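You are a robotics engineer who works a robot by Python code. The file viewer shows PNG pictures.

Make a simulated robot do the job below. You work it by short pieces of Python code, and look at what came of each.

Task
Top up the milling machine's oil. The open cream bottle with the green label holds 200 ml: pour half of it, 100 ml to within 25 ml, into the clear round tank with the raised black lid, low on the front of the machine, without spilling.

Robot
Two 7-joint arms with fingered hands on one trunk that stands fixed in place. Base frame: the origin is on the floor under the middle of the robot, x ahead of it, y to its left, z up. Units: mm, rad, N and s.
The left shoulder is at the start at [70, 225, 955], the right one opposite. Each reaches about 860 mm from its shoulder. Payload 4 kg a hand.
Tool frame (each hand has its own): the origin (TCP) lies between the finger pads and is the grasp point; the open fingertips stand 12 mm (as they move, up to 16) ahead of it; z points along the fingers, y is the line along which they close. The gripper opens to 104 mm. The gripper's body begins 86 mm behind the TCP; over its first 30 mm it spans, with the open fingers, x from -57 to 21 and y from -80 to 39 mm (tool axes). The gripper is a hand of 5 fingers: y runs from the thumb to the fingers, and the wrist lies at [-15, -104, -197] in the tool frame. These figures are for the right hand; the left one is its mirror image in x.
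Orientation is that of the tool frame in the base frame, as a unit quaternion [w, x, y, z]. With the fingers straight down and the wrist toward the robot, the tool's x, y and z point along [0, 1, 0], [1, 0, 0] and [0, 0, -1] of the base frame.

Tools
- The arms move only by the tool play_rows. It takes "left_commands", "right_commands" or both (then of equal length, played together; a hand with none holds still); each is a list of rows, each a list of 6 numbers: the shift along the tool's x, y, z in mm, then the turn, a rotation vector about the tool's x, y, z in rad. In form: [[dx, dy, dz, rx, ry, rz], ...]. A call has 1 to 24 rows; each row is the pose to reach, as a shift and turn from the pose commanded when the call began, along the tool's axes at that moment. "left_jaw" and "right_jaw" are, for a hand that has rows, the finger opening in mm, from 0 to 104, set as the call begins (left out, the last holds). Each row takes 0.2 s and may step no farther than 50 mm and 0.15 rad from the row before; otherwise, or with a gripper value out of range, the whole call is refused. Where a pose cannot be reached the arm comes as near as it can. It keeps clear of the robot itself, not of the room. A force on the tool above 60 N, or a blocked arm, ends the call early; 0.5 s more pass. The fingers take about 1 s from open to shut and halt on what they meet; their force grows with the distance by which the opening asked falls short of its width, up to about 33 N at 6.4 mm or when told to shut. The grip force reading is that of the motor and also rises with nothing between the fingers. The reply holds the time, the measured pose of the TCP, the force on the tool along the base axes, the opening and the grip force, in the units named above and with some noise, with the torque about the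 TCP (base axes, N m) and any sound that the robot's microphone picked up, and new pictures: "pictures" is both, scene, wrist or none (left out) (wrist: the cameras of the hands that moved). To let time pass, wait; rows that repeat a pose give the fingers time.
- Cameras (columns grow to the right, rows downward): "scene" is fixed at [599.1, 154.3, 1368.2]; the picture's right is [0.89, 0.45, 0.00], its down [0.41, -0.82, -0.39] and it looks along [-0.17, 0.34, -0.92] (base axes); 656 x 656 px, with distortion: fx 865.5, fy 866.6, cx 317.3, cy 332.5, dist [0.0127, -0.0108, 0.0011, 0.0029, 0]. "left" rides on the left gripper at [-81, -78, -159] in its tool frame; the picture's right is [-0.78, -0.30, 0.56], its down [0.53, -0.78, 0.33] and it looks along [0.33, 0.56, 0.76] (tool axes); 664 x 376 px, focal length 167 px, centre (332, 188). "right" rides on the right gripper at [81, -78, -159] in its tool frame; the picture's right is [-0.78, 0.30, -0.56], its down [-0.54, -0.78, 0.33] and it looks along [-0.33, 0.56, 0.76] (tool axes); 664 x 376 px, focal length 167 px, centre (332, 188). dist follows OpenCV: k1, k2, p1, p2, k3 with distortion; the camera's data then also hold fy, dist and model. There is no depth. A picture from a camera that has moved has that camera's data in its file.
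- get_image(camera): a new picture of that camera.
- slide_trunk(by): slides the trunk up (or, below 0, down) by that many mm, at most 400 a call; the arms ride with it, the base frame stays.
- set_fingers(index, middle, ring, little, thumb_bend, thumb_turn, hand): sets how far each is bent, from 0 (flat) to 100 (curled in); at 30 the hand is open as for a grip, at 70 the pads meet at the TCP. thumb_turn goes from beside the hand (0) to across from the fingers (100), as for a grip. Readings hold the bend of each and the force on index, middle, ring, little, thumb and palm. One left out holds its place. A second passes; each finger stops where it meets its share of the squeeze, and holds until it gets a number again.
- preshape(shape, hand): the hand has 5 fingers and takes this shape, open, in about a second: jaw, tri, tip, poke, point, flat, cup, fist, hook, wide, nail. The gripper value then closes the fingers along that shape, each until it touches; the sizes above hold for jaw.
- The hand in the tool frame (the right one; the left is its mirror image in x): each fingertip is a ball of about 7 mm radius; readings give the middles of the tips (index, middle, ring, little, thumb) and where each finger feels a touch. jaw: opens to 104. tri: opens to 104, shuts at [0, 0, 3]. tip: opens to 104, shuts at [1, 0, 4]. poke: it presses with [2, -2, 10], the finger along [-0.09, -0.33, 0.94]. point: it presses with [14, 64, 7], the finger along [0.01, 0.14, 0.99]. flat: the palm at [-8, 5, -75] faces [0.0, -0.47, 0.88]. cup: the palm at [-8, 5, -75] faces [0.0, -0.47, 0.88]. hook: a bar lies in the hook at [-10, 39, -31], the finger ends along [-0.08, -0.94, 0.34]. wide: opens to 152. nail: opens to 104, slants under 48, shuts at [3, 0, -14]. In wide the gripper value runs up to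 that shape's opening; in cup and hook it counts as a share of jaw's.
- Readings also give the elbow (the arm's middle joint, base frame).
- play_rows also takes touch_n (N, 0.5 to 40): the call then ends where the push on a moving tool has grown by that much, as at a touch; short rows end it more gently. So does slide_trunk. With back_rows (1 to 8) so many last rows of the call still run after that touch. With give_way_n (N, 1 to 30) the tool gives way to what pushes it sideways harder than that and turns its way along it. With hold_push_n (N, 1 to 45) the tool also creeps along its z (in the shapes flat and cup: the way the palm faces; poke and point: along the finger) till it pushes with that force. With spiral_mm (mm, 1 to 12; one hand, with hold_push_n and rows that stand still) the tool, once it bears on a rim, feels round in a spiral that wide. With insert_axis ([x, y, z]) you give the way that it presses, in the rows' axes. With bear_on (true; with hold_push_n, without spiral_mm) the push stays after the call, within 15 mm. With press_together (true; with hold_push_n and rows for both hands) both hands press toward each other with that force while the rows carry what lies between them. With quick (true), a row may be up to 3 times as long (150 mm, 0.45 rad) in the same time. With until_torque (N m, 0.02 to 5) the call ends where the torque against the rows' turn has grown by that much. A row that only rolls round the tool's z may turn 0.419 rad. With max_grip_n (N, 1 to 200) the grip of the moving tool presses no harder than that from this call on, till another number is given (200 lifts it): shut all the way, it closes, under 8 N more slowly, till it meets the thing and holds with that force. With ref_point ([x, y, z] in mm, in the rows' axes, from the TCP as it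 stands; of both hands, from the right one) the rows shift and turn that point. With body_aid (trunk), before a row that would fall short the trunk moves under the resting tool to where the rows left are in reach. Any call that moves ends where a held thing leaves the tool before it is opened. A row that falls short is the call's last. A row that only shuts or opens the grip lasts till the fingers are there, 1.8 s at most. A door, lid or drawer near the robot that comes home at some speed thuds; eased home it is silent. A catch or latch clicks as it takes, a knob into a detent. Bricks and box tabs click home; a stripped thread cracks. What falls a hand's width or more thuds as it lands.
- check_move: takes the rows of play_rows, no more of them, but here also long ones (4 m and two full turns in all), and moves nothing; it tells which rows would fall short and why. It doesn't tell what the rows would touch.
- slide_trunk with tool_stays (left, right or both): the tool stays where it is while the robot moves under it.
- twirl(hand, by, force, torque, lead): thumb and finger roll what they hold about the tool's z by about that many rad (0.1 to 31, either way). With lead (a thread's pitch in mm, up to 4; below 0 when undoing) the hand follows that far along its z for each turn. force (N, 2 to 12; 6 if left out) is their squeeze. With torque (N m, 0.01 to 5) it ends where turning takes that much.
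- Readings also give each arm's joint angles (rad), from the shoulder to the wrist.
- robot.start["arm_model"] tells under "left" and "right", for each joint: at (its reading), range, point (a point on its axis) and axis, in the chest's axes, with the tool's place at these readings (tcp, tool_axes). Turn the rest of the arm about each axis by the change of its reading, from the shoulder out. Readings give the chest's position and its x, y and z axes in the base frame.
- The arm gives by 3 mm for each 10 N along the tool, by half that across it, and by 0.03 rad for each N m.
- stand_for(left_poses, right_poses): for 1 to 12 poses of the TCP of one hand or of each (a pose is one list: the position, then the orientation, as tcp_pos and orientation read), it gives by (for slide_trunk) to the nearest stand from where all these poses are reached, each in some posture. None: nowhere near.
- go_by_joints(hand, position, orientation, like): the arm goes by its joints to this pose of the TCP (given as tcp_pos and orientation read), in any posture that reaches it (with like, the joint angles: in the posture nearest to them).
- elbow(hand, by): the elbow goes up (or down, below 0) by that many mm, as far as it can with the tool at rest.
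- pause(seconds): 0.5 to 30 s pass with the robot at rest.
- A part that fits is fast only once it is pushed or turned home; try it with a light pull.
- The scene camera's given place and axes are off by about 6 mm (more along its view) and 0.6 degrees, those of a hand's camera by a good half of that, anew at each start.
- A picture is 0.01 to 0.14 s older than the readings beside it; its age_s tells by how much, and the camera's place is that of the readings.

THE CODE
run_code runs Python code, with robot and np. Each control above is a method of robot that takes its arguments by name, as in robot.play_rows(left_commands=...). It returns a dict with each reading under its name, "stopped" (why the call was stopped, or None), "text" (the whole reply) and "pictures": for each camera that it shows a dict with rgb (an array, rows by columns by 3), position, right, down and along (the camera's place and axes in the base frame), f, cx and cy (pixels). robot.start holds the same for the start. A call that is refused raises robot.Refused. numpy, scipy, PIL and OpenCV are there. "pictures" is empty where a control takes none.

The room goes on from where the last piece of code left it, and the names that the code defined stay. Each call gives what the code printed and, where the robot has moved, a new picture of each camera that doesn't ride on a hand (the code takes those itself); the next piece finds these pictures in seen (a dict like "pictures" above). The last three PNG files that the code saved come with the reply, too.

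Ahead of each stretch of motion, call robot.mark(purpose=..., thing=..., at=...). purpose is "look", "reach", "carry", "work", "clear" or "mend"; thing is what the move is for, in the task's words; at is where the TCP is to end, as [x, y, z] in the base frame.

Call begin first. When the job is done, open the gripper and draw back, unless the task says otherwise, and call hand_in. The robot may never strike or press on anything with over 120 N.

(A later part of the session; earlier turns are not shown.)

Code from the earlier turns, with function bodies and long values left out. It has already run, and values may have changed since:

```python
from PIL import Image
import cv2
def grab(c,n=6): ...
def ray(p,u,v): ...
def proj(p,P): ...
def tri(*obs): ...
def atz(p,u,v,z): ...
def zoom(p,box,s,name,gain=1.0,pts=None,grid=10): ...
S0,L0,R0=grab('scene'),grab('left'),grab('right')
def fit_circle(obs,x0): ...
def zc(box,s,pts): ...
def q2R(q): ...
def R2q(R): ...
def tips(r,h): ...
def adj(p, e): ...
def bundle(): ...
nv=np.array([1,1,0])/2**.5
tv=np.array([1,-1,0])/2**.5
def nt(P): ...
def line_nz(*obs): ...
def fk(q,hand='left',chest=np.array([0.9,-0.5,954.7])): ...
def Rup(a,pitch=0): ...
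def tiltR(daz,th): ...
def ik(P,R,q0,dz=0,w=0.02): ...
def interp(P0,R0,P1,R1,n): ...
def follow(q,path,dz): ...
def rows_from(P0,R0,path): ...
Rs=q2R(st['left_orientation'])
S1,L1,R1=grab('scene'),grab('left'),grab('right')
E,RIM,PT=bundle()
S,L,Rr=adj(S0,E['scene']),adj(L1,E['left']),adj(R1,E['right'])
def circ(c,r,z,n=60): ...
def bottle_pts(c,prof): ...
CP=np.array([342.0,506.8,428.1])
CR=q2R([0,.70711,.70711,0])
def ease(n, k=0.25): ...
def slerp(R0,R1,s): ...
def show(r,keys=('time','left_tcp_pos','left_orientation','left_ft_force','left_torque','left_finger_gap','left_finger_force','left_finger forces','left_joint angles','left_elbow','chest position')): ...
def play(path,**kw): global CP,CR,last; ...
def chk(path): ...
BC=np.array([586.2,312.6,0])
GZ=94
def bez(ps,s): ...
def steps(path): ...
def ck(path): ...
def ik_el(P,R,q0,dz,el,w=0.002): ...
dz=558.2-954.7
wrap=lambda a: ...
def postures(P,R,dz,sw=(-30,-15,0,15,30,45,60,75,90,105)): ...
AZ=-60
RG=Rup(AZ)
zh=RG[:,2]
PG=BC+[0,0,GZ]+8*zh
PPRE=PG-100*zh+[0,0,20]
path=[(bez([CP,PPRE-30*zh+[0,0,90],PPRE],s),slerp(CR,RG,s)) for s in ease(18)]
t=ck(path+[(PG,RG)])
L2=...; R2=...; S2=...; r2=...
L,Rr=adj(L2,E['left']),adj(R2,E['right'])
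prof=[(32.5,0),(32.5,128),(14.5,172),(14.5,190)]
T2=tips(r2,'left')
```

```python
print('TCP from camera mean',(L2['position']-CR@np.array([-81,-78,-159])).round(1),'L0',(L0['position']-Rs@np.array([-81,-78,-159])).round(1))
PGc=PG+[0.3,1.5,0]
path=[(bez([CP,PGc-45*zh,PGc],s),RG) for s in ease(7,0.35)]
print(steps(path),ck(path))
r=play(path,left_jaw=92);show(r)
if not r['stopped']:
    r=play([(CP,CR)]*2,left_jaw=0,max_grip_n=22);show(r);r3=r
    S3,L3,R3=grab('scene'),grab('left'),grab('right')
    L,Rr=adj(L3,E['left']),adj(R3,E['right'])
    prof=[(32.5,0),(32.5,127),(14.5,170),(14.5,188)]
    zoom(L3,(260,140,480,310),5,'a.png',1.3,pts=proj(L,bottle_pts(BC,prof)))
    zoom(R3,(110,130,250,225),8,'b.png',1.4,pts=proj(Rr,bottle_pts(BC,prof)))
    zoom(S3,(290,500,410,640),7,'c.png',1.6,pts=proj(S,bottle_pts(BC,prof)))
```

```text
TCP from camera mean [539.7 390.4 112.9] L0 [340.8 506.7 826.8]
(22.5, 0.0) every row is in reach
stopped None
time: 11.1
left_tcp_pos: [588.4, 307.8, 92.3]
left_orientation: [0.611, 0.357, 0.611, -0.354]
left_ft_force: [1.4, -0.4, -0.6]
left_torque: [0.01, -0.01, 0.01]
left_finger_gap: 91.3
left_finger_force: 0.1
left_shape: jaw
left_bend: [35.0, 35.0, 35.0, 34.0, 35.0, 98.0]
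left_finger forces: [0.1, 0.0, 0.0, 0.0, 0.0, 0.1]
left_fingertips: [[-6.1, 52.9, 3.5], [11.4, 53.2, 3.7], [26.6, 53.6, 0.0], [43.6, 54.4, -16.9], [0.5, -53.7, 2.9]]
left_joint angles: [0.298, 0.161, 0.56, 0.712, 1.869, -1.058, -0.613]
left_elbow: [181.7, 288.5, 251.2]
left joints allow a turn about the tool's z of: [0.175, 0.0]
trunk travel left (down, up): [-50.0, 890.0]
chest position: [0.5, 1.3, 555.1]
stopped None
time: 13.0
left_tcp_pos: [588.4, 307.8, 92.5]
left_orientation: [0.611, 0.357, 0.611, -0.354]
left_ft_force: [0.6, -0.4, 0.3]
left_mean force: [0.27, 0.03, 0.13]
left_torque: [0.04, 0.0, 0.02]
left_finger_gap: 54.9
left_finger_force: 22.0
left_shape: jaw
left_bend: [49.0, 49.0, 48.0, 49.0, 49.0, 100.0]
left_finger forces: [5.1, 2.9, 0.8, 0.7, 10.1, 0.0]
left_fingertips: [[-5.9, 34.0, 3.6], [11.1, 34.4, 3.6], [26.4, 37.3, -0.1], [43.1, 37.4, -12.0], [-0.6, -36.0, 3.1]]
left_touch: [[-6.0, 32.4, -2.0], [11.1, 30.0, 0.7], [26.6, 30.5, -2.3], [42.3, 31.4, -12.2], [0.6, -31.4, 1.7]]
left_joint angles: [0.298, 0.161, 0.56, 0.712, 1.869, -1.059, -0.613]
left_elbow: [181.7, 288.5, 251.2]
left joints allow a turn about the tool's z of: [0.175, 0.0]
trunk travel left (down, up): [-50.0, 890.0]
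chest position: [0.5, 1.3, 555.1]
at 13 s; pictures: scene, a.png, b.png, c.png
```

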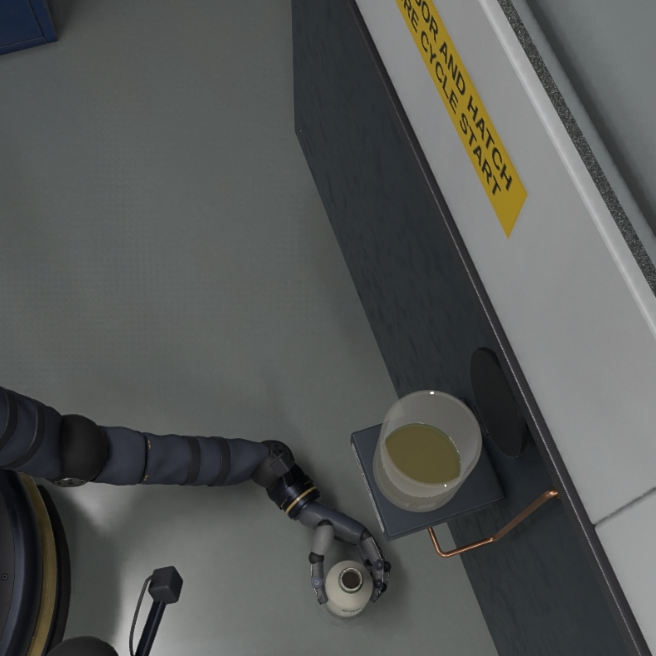

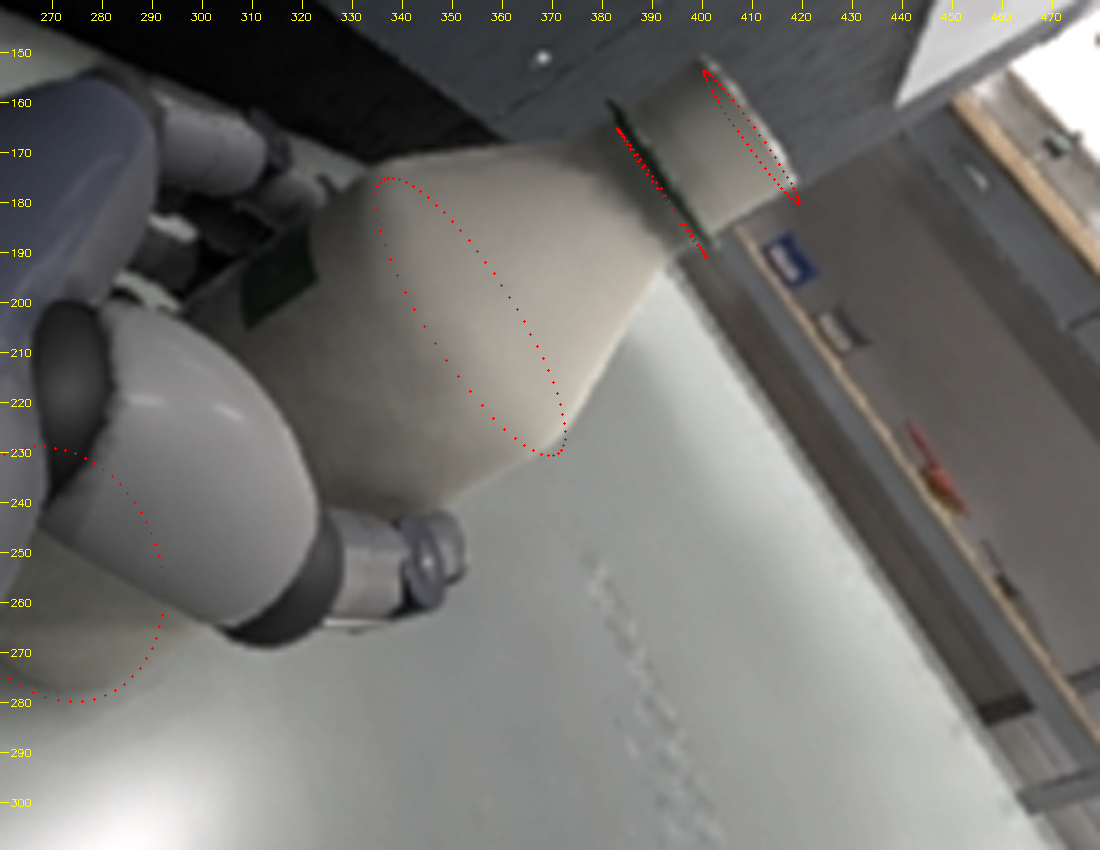

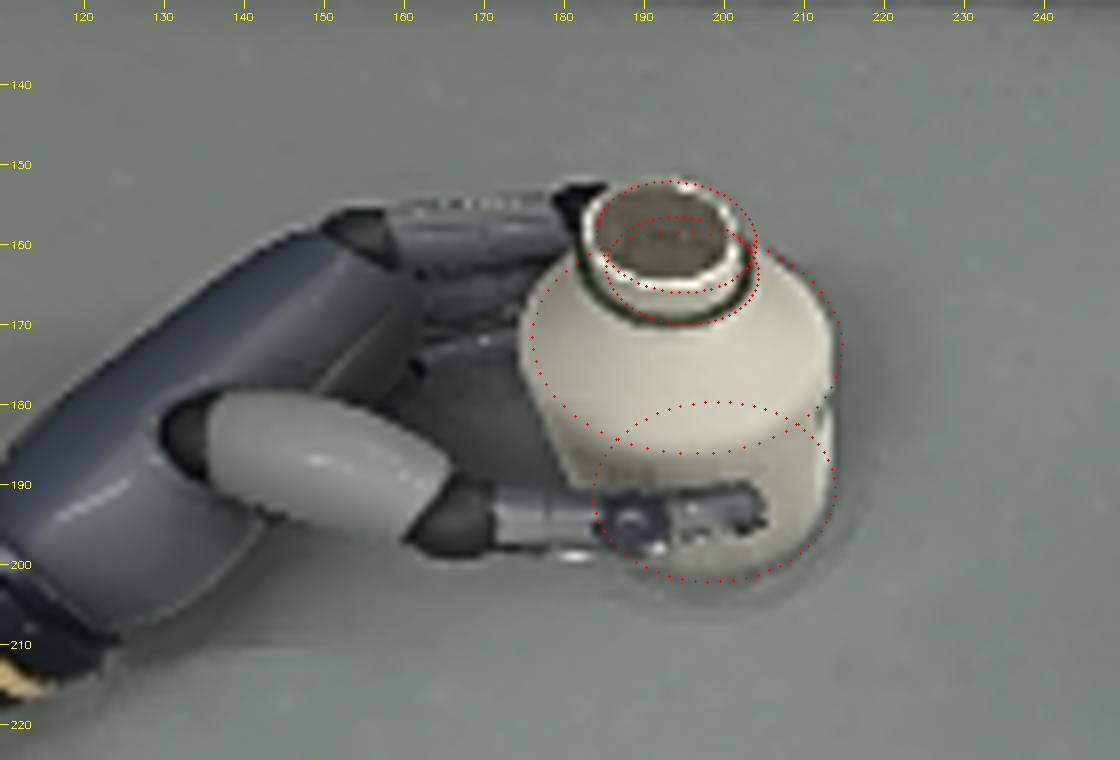

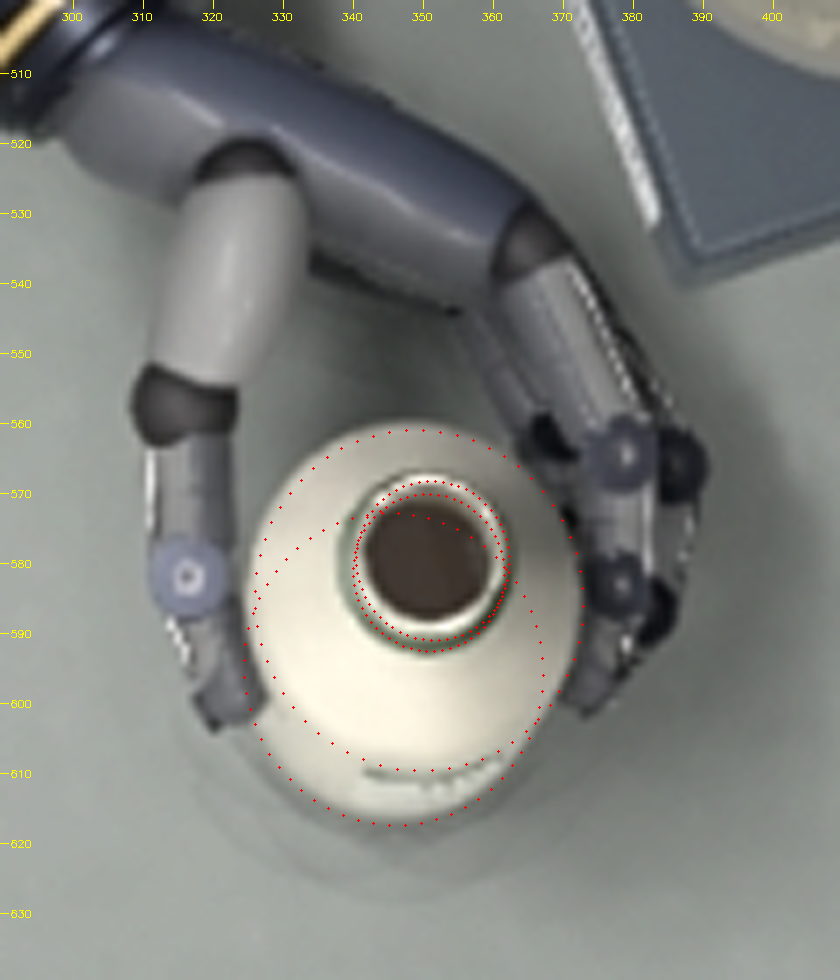

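```python
M3,e=tri((L,410.2,164),(Rr,192.3,158.2),(S,349.8,578));print(M3,e)
Pm,Rm=np.array(r3['left_tcp_pos']),q2R(r3['left_orientation'])
MT=Rm.T@(M3-Pm);BT=Rm.T@(BC-Pm);print('mouth in tool',MT,'base in tool',BT)
PGRASP=(CP.copy(),CR.copy());OFF=Pm-CP;print('meas-cmd',OFF)
TK=np.array([602,416.8,570.5]);TKn=nt(TK);print(TKn)
def W(n,t,z): return n*nv+t*tv+np.array([0,0,z])
# sample points of hand and bottle in the tool frame
def hb_points():
    ax=(MT-BT)/np.linalg.norm(MT-BT);out=[]
    u=np.cross(ax,[0,0,1]);u/=np.linalg.norm(u);v=np.cross(ax,u)
    for s,rr in [(0,14.5),(8,14.5),(17,17),(30,20),(45,26.5),(61,32.5),(90,32.5),(120,32.5),(155,32.5),(188,32.5)]:
        for a in np.linspace(0,2*np.pi,24,endpoint=False): out.append(MT-s*ax+rr*(u*np.cos(a)+v*np.sin(a)))
    b=np.array(out);h=[]
    for x in (-24,-10,10,30,58):
        for y,z in [(35,12),(50,0),(60,-15),(62,-35),(50,-65),(39,-86),(0,-110),(-40,-130),(-60,-30),(-45,10),(-70,-90)]: h.append([x,y,z])
    g=np.array([[i,j,k] for i in(-1,1) for j in(-1,1) for k in(-1,1)])
    h+=list(np.array([-81,-78,-159])+np.array([-.33,-.56,-.76])*15+22*g)+list(np.array([15,-104,-197])+32*g)
    return b,np.array(h,float)
BP,HP=hb_points()
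def sd_box(Q,lo,hi):
    d=np.maximum(np.array(lo)-Q,Q-np.array(hi));return np.linalg.norm(np.maximum(d,0),axis=1)+np.minimum(d.max(1),0)
def sd_cyl(Q,c,r,z0,z1):
    d=np.stack([np.hypot(Q[:,0]-c[0],Q[:,1]-c[1])-r,np.maximum(z0-Q[:,2],Q[:,2]-z1)],1);return np.linalg.norm(np.maximum(d,0),axis=1)+np.minimum(d.max(1),0)
def clear(P,R,dzt=0):
    o={}
    for nm,pts in (('b',BP),('h',HP)):
        X=P+pts@R.T;Q=np.stack([X@nv,X@tv,X[:,2]],1)
        o[nm]={'tank':sd_cyl(Q,TKn,48,450,571).min(),'shelf':sd_box(Q,[665,72,412],[802,191,451]).min(),'pump':sd_cyl(Q,TKn,35,290,420).min(),
         'lid':sd_box(Q,[765,80,570],[802,183,700]).min(),'rail':sd_box(Q,[757,-900,712],[900,900,2000]).min(),'wall':(800-Q[:,0]).min(),
         'rcam':np.linalg.norm(X-[443,188,562+dzt],axis=1).min()-38,'rhand':sd_box(X,[400,40,380+dzt],[602,128,620+dzt]).min()}
    return ' '.join(f"{nm}:{min(v,key=v.get)} {min(v.values()):.0f}" for nm,v in o.items())
AZ2=-65
def pour_pose(th,n,t,z,az=None):
    R=tiltR(45,th)@Rup(AZ2 if az is None else az);return W(n,t,z)-R@MT,R
from scipy.interpolate import CubicSpline
def spline_path(wps,n,k=0.25):
    # wps: (P, theta, az)
    A=np.array([list(P)+[th,az] for P,th,az in wps]);d=np.r_[0,np.cumsum(np.linalg.norm(np.diff(A,axis=0)*[1,1,1,3.5,2],axis=1))]
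    from scipy.interpolate import PchipInterpolator
    cs=PchipInterpolator(d/d[-1],A)
    return [(a[:3],tiltR(45,a[3])@Rup(a[4])) for a in cs(ease(n,k))]
P65=pour_pose(65,703,131,640)[0]
WP=[(CP,0,-60),(CP+[-2,-1,40],0,-60),(W(592,160,280),0,-61),(W(573,133,420),4,-63),(W(582,128,530),28,-65),(P65,65,-65)]
path=spline_path(WP,24)
for P,R in path: print(nt(P),nt(P+R@MT),clear(P,R))
print(steps(path),ck(path))
extra=[pour_pose(75,708,131,630),pour_pose(85,710,131,618),pour_pose(92,710,131,612),pour_pose(100,710,131,610)]
for P,R in extra: print(nt(P),clear(P,R))
print(ck(path[3::4]+extra))
```

```text
[584.5 314.7 189.7] [np.float64(1.0), np.float64(0.8), np.float64(1.7)]
mouth in tool [-97.18213791   0.37582556  -8.13331586] base in tool [92.51207886  0.12012343 -5.06269048]
meas-cmd [-2.1         0.62820323 -1.5       ]
[720.4 131.  570.5]
[634.7 200.4  97. ] [637.1 192.6 194.2] b:pump 110 h:wall 96
[634.3 200.4 106. ] [636.8 192.7 203.2] b:pump 103 h:wall 97
[633.5 200.2 120.7] [636.  192.4 217.9] b:pump 91 h:wall 98
[632.1 199.2 140.8] [634.5 191.4 238. ] b:pump 76 h:wall 99
[627.7 195.1 165.9] [630.2 187.3 263. ] b:pump 63 h:pump 100
[619.  186.6 195.8] [621.5 178.9 293. ] b:pump 60 h:pump 70
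[607.6 175.4 228. ] [610.1 167.7 325.2] b:pump 56 h:pump 40
[596.9 164.8 260.5] [599.4 157.1 357.6] b:pump 57 h:pump 23
[589.2 157.  293.8] [591.9 149.3 391. ] b:shelf 62 h:pump 28
[582.3 148.9 328.6] [585.9 141.2 425.7] b:shelf 62 h:pump 34
[576.5 141.  363.6] [581.8 133.3 460.7] b:shelf 54 h:shelf 32
[573.2 135.  397.5] [580.9 127.4 494.4] b:shelf 55 h:shelf 21
[573.4 132.6 428.9] [584.1 125.  525.5] b:shelf 55 h:shelf 20
[575.1 131.3 459.5] [593.2 123.8 555. ] b:shelf 55 h:shelf 21
[577.4 130.  488.7] [606.4 122.5 581.5] b:tank 52 h:tank 22
[580.1 128.8 515. ] [621.1 121.3 603.1] b:tank 44 h:tank 20
[583.1 127.7 536.9] [635.  120.2 619.1] b:tank 38 h:tank 18
[588.2 128.4 556.6] [650.7 120.9 631.1] b:tank 31 h:tank 16
[594.7 130.5 572.8] [666.5 123.  638.4] b:tank 27 h:tank 13
[601.  133.1 584.7] [679.9 125.5 641.5] b:tank 23 h:tank 10
[606.4 135.3 592.9] [690.3 127.8 642. ] b:tank 20 h:tank 9
[610.4 137.1 598. ] [697.5 129.6 641.2] b:tank 19 h:tank 8
[612.8 138.2 600.9] [701.7 130.6 640.4] b:tank 18 h:tank 8
[613.6 138.5 601.8] [703. 131. 640.] b:tank 18 h:tank 8
(36.4, 0.134) every row is in reach
[613.3 138.5 607.9] b:tank 20 h:tank 18
[612.9 138.5 612.7] b:tank 18 h:tank 30
[613.  138.5 618.5] b:tank 19 h:tank 38
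[614.8 138.5 630. ] b:tank 24 h:tank 46
every row is in reach
at 13 s; pictures: scene
```

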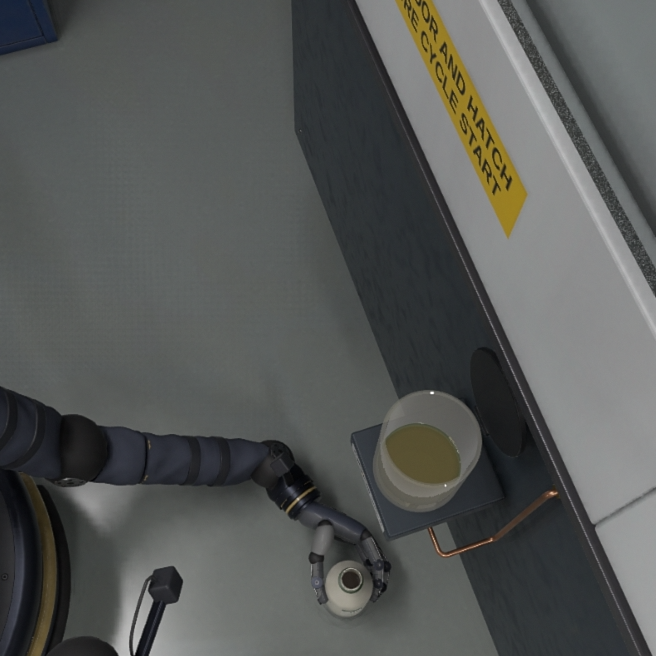

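```python
P62=pour_pose(62,697,131,652)[0]
WP=[(CP,0,-60),(CP+[-2,-1,40],0,-60),(W(582,155,275),0,-61),(W(564,130,420),4,-63),(W(573,127,535),27,-65),(P62,62,-65)]
path=spline_path(WP,24)
print([clear(P,R) for P,R in path[6::2]],clear(*path[-1]))
t=ck(path);print(steps(path),t)
if t.startswith('every row'):
    robot.mark(purpose="carry",thing="the open cream bottle, to the clear round tank",at=[float(v) for v in P62.round()])
    r=play(path,left_jaw=0,max_grip_n=30);show(r);r4=r;print(CP,R2q(CR))
    S4,L4,R4=grab('scene'),grab('left'),grab('right')
    zoom(L4,(0,0,664,376),2,'a.png',1.4,grid=40)
    zoom(R4,(0,0,664,376),2,'b.png',1.4,grid=40)
```

```text
['b:pump 63 h:pump 46', 'b:pump 73 h:pump 37', 'b:shelf 64 h:shelf 41', 'b:shelf 64 h:shelf 29', 'b:tank 62 h:tank 32', 'b:tank 48 h:tank 27', 'b:tank 36 h:tank 19', 'b:tank 30 h:tank 12', 'b:tank 28 h:tank 9'] b:tank 28 h:tank 9
(36.7, 0.129) every row is in reach
stopped None
time: 18.7
left_tcp_pos: [529.7, 332.9, 610.6]
left_orientation: [-0.432, 0.028, -0.591, 0.681]
left_ft_force: [-0.6, -0.2, -1.5]
left_torque: [0.05, -0.05, 0.01]
left_finger_gap: 46.4
left_finger_force: 29.8
left_shape: jaw
left_bend: [51.0, 50.0, 49.0, 50.0, 55.0, 100.0]
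left_finger forces: [14.8, 8.6, 3.1, 2.3, 28.6, 0.0]
left_fingertips: [[-4.9, 31.9, 3.4], [11.3, 32.4, 4.6], [28.4, 34.4, 0.5], [43.1, 35.8, -13.1], [1.4, -33.9, 3.1]]
left_touch: [[-5.8, 30.3, -1.8], [11.0, 29.3, 2.7], [28.2, 31.0, -0.9], [43.1, 31.2, -12.9], [0.7, -30.4, 0.5]]
left_joint angles: [-0.71, 1.48, 1.007, 1.991, 2.108, -0.627, 2.157]
left_elbow: [71.2, 556.4, 540.0]
left joints allow a turn about the tool's z of: [0.524, -1.047]
trunk travel left (down, up): [-50.0, 890.0]
chest position: [-0.1, 0.3, 555.6]
[529.08259907 333.19382998 609.14371847] [-0.43236251101968637, 0.02989220455751879, -0.5900114617338881, 0.6812162580224314]
at 19 s; pictures: scene, a.png, b.png
```

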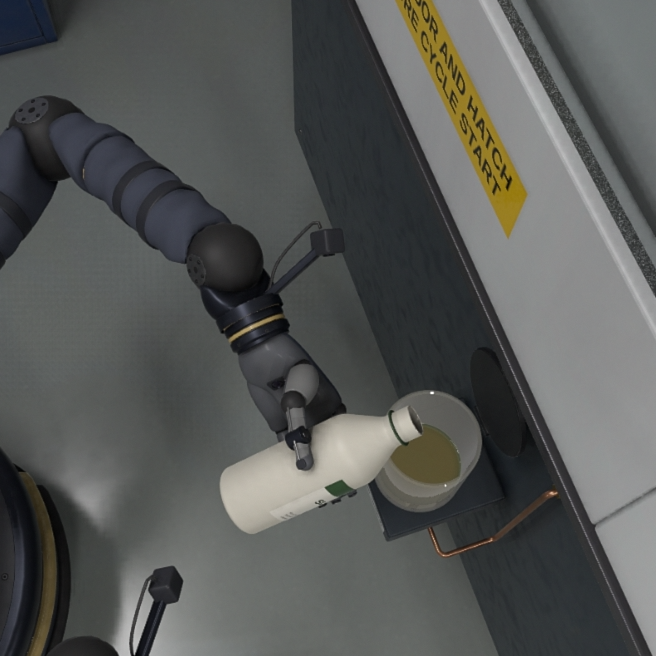

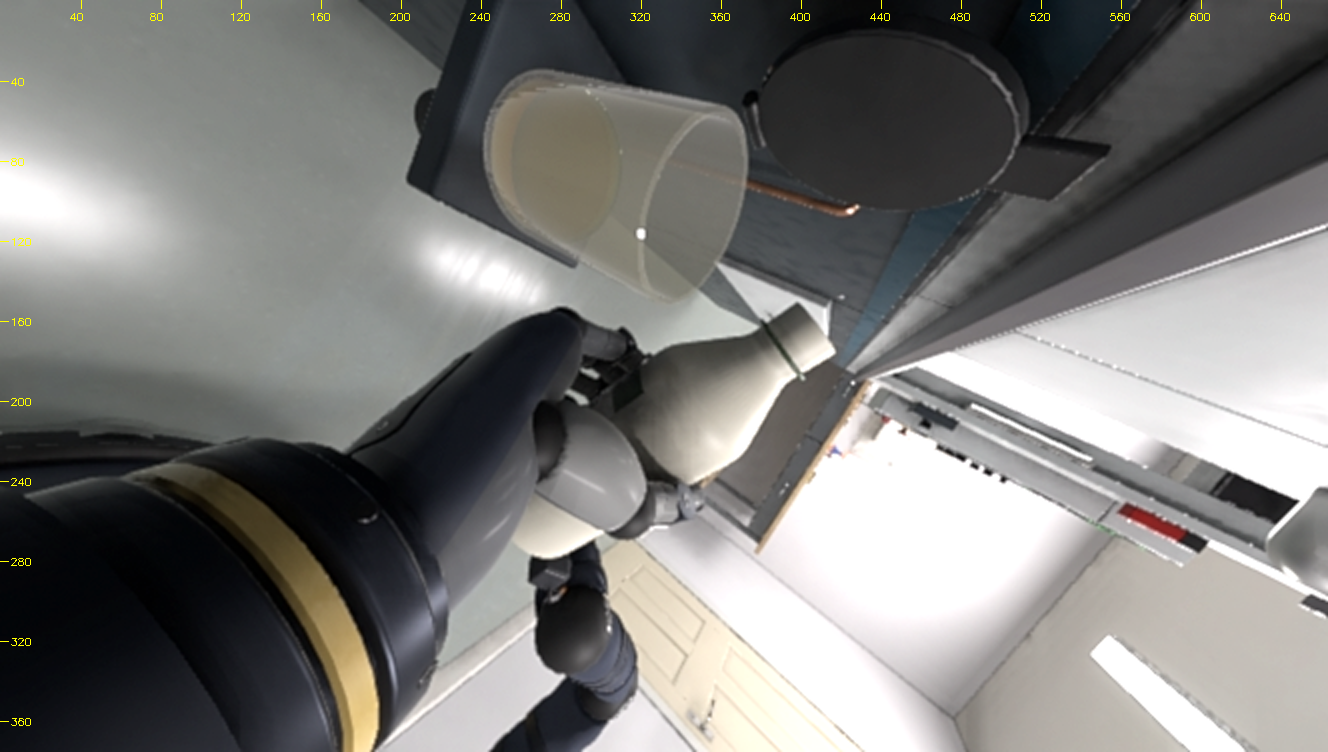

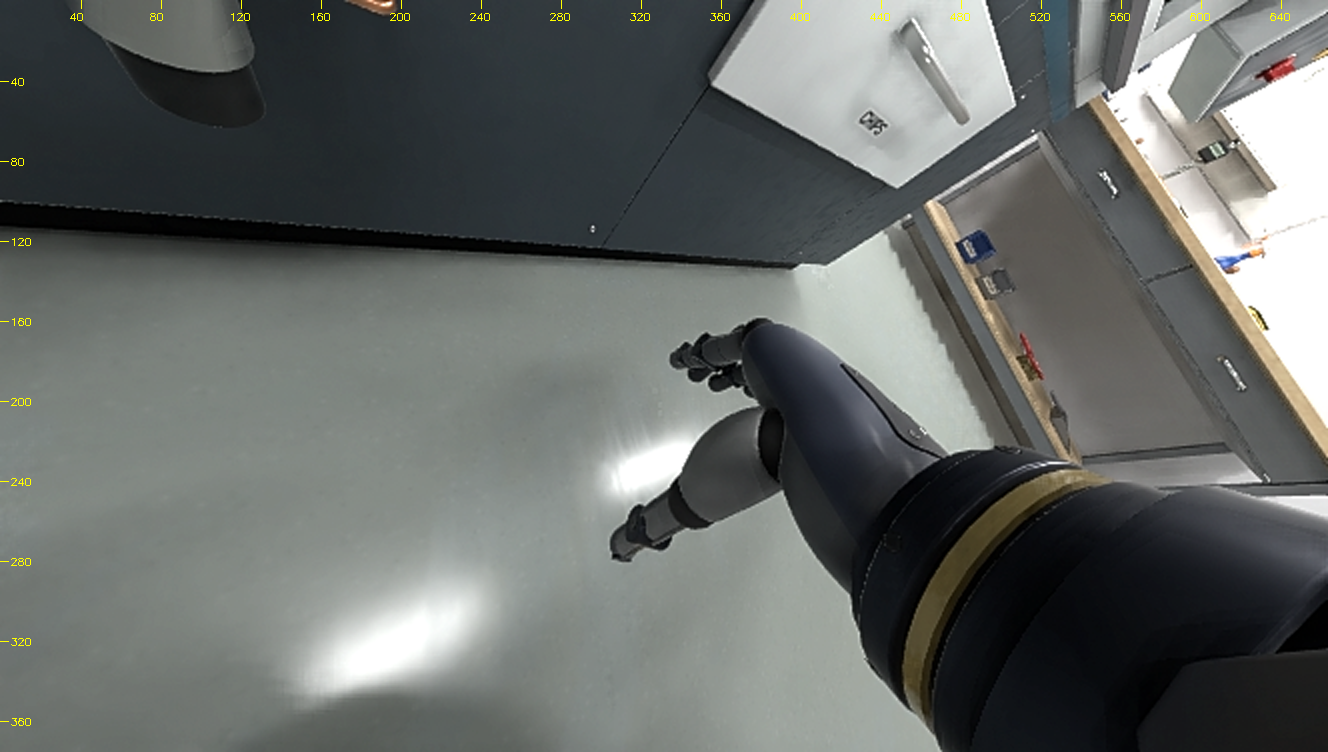

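```python
L=adj(L4,E['left'])
Pm,Rm=np.array(r4['left_tcp_pos']),q2R(r4['left_orientation'])
print(CP,nt(Pm+Rm@MT))
BPw=Pm+BP@Rm.T
tank=np.concatenate([circ(TK,47.7,570.5,90),circ(TK,47.7,450,90)])
zoom(L4,(230,20,430,200),6,'a.png',1.4,pts=np.concatenate([proj(L,tank),proj(L,BPw)]))
zoom(S4,(330,370,500,530),7,'b.png',1.4,pts=np.concatenate([proj(S,tank),proj(S,BPw)]))
zoom(L4,(230,25,340,140),10,'c.png',1.8)
```

```text
[529.08259907 333.19382998 609.14371847] [697.1 131.9 653.7]
at 19 s; pictures: a.png, b.png, c.png
```

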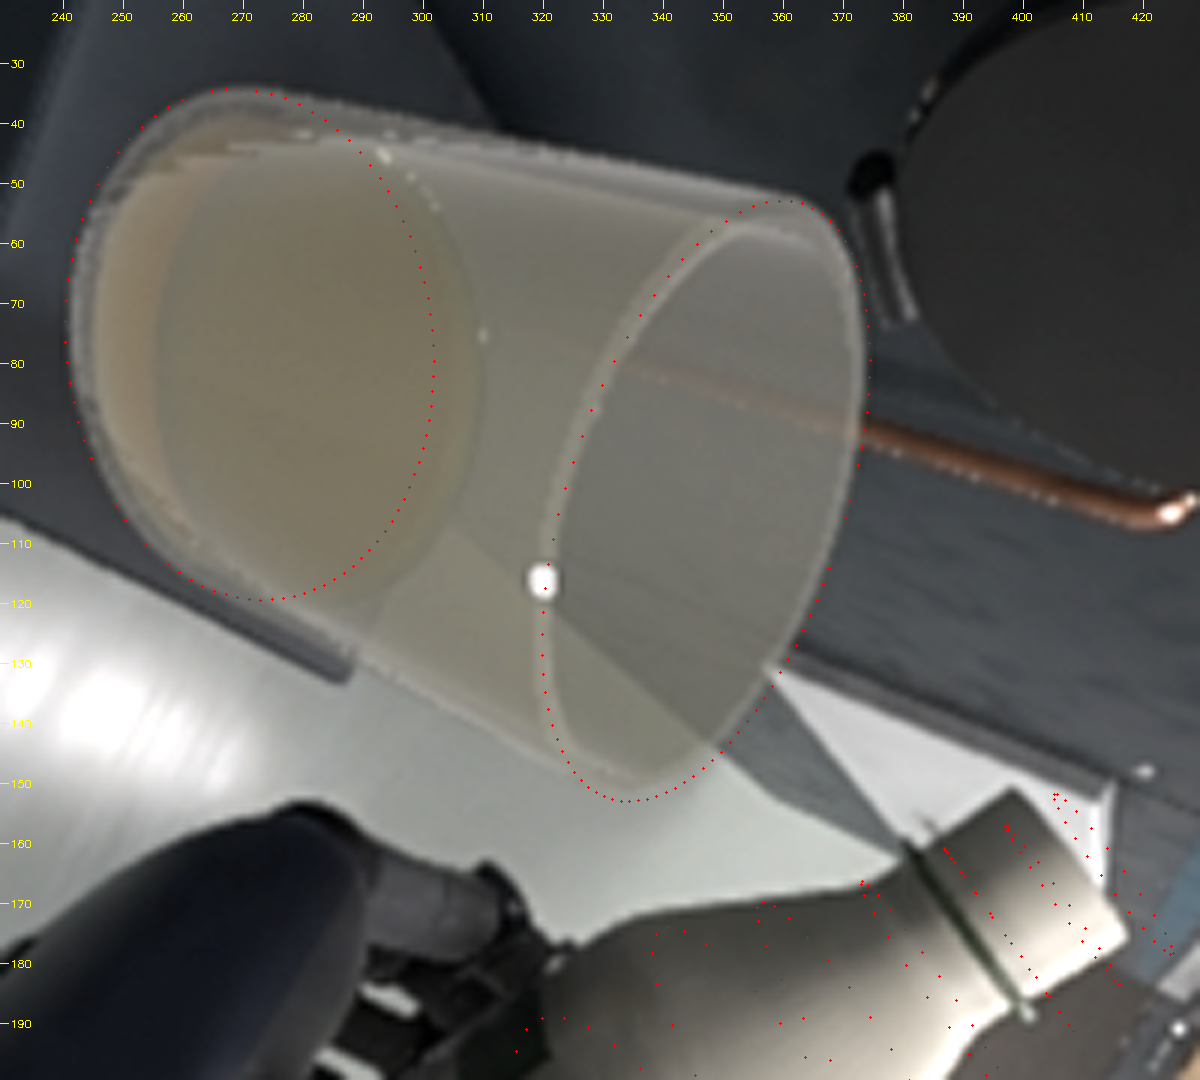

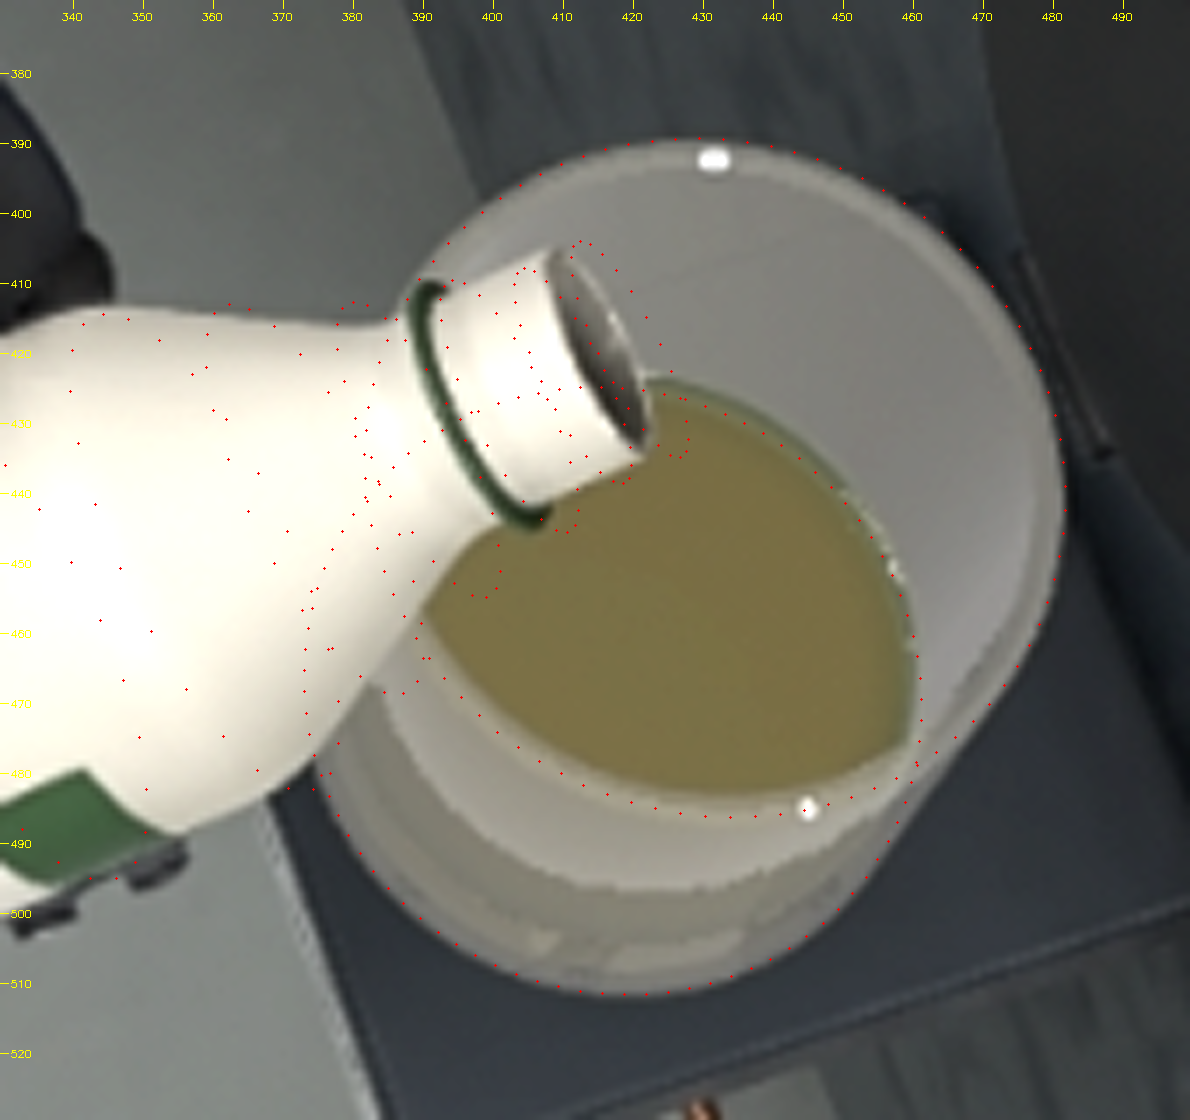

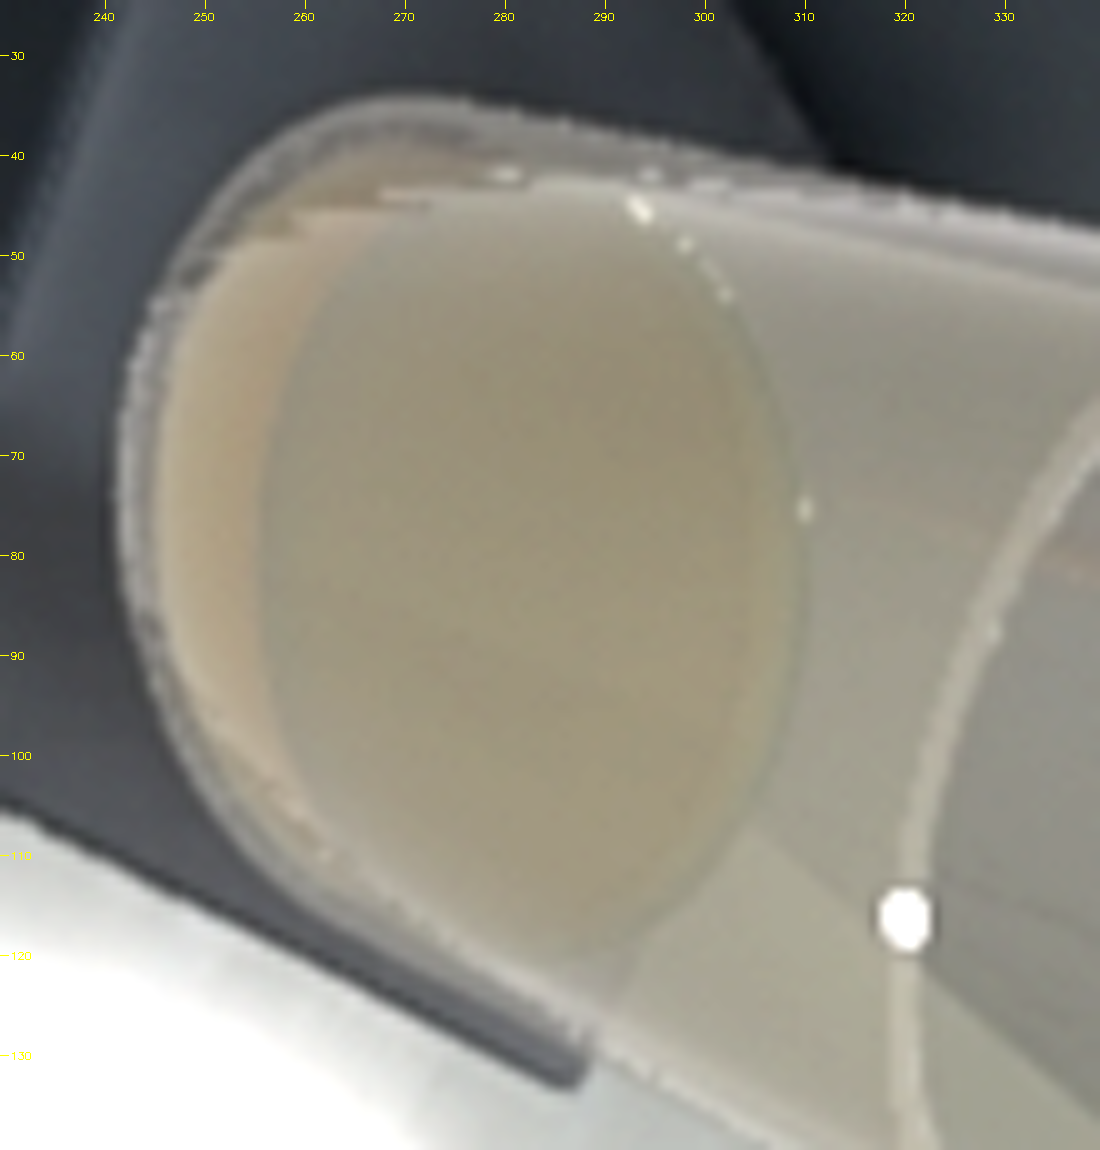

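```python
M4,e=tri((L,408,163.5),(S,415.3,420));print(M4,nt(M4),e,Rm.T@(M4-Pm))
op=[(255.5,80),(258,60),(262,51),(257,96),(309.5,76),(305,60),(305,104),(296,116),(285,120),(294,45)]
os_=[(422,423),(440,429),(450,440),(458,452),(460.5,465),(420,496.5),(400,489),(440,494)]
print('oil',fit_circle([(L,op),(S,os_)],[602,417,470,44]))
from scipy.ndimage import map_coordinates,gaussian_filter1d
RI=44.0
ZS=np.arange(445,530,0.25)
def unwrap(p,azs,r=RI):
    A,Z=np.meshgrid(np.radians(azs),ZS[::-1])
    X=np.stack([TK[0]+r*np.cos(A),TK[1]+r*np.sin(A),Z],-1).reshape(-1,3)
    uv=proj(p,X)
    return np.stack([map_coordinates(p['rgb'][...,c].astype(float),[uv[:,1],uv[:,0]],order=1) for c in range(3)],-1).reshape(len(ZS),len(azs),3)
def wallpic(ps,name,gain=1.7):
    ims=[]
    for p in ps:
        a=np.clip(unwrap(p,np.arange(0,360,.4))*gain,0,255).astype(np.uint8).copy()
        for z in range(450,530,10):
            Y=int((ZS[-1]-z)*4);cv2.line(a,(0,Y),(12,Y),(255,255,0),1);cv2.putText(a,str(z),(14,Y+4),0,.35,(255,255,0),1)
        for az in range(30,360,30): cv2.putText(a,str(az),(int(az/.4)-8,12),0,.35,(255,255,0),1)
        ims.append(a)
    Image.fromarray(np.concatenate(ims)).save(name)
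S4a=adj(S4,E['scene'])
wallpic([S4a,L,adj(L1,E['left'])],'a.png')
# bottle model: volume kept at a tilt
def kept(th,Ri=31.3,rn=12.5,H=188,hs=127,hn=166):
    h=np.arange(2,H,.5);r=np.interp(h,[0,hs,hn,H],[Ri,Ri,rn,rn]);y=rn-(H-h)/np.tan(np.radians(th))
    c=np.clip(y/r,-1,1);return (r*r*(np.arccos(c)-c*np.sqrt(1-c*c))).sum()*.5/1000
print([(th,round(kept(th))) for th in (70,75,78,80,82,84,85,86,87,88,89,90,91,92)])
```

```text
[583.4 399.7 648.2] [695.2 129.9 648.2] [np.float64(0.5), np.float64(0.5)] [-92.83518277   3.40884122 -11.38853116]
oil (array([599.8, 419.5, 473.9,  42. ]), np.float64(1.27))
[(70, 401), (75, 360), (78, 320), (80, 287), (82, 251), (84, 215), (85, 197), (86, 179), (87, 161), (88, 143), (89, 125), (90, 109), (91, 92), (92, 77)]
at 19 s; pictures: a.png
```

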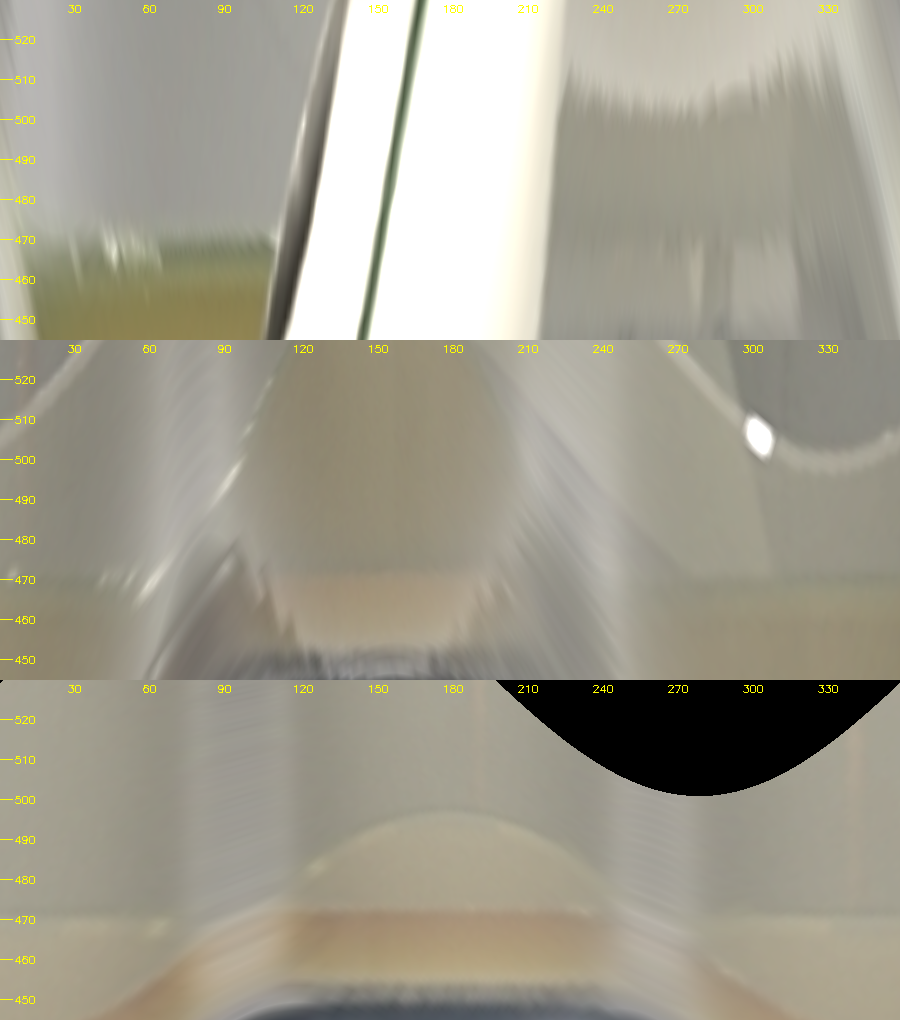

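```python
MT=CR.T@(M4-CP);BT=MT+np.array([188,-1,4.]);BP,HP=hb_points();print(MT)
def edge(prof,sign,lo=462,hi=505):
    z=ZS[::-1];g=-gaussian_filter1d(prof,5,order=1)*4*sign
    m=(z>=lo)&(z<=hi);i=np.where(m)[0][np.argmax(g[m])]
    w=np.clip(g[i-10:i+11]-g[i]*.5,0,None);return round(float((w*z[i-10:i+11]).sum()/w.sum()),1),round(float(g[i]),2)
def gauge(ps,pl):
    o={}
    if ps is not None:
        p=adj(ps,E['scene']);u=unwrap(p,np.r_[np.arange(18,40,.5)]).mean(1);o['S1']=edge(u[:,2]-u[:,0],1,455)
        u=unwrap(p,np.arange(66,90,.5)).mean(1);o['S2']=edge(u[:,2]-u[:,0],1,455)
    if pl is not None:
        p=adj(pl,E['left']);u=unwrap(p,np.arange(130,170,.5)).mean(1);o['Ln']=edge(u[:,0]-u[:,1],-1)
    return o
print('start',gauge(S0,L1));G0=gauge(S4,L4);print(G0)
KT=np.array([[62,695.2,129.9,648.2],[70,704,130.5,636],[80,709,131,620],[86,710,131,613],[92,710,131,609],[100,710,131,608]])
from scipy.interpolate import PchipInterpolator
KI=PchipInterpolator(KT[:,0],KT[:,1:])
def pp(th): return pour_pose(th,*KI(th))
for th in (62,66,70,75,80,86,92,96): print(th,clear(*pp(th)))
path=[pp(62+18*s) for s in ease(9,.35)]
t=ck(path+[pp(86),pp(92),pp(97)]);print(steps(path),t)
def look():
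    global Sx,Lx
    Sx,Lx=grab('scene',4),grab('left',4)
    g=gauge(Sx,Lx);print(g,{k:round((g[k][0]-G0[k][0])*6.14) for k in g})
    zoom(Lx,(200,0,450,210),5,'a.png',1.4,grid=20)
    zoom(Sx,(330,370,500,530),6,'b.png',1.3)
    wallpic([adj(Sx,E['scene']),adj(Lx,E['left'])],'c.png')
if t.startswith('every row'):
    robot.mark(purpose="work",thing="pour 100 ml of oil from the cream bottle into the clear round tank",at=[float(v) for v in pp(90)[0].round()])
    r=play(path);show(r);TH=80;look()
```

```text
[-93.770588     2.33772852 -10.02275777]
start {'S1': (462.5, 1.21), 'S2': (464.5, 1.61), 'Ln': (472.3, 1.58)}
{'S1': (462.2, 1.12), 'S2': (463.0, 1.83), 'Ln': (471.2, 1.05)}
62 b:tank 26 h:tank 9
66 b:tank 23 h:tank 10
70 b:tank 21 h:tank 12
75 b:tank 19 h:tank 16
80 b:tank 16 h:tank 21
86 b:tank 14 h:tank 28
92 b:tank 16 h:tank 34
96 b:tank 19 h:tank 39
(1.5, 0.054) every row is in reach
stopped None
time: 20.9
left_tcp_pos: [533.0, 335.2, 608.3]
left_orientation: [-0.358, 0.151, -0.555, 0.735]
left_ft_force: [-0.9, 0.9, -1.8]
left_torque: [0.01, -0.04, 0.01]
left_finger_gap: 45.2
left_finger_force: 29.6
left_shape: jaw
left_bend: [51.0, 51.0, 50.0, 51.0, 55.0, 99.0]
left_finger forces: [16.9, 9.0, 3.3, 2.4, 31.2, 0.1]
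left_fingertips: [[-5.8, 32.4, 3.8], [11.9, 32.3, 4.1], [28.4, 34.0, -1.1], [42.9, 34.3, -11.6], [-1.9, -33.9, 2.6]]
left_touch: [[-5.8, 31.0, -1.8], [10.1, 28.0, 1.9], [28.3, 30.0, -2.3], [42.8, 29.9, -12.2], [-1.5, -31.0, -0.5]]
left_joint angles: [-0.698, 1.511, 0.993, 1.937, 2.255, -0.703, 2.339]
left_elbow: [73.0, 555.2, 547.6]
left joints allow a turn about the tool's z of: [0.698, -0.698]
trunk travel left (down, up): [-50.0, 890.0]
chest position: [-0.1, 0.3, 555.6]
{'S1': (462.5, 1.22), 'S2': (463.5, 1.85), 'Ln': (470.9, 1.23)} {'S1': 2, 'S2': 3, 'Ln': -2}
at 22 s; pictures: scene, a.png, b.png, c.png
```

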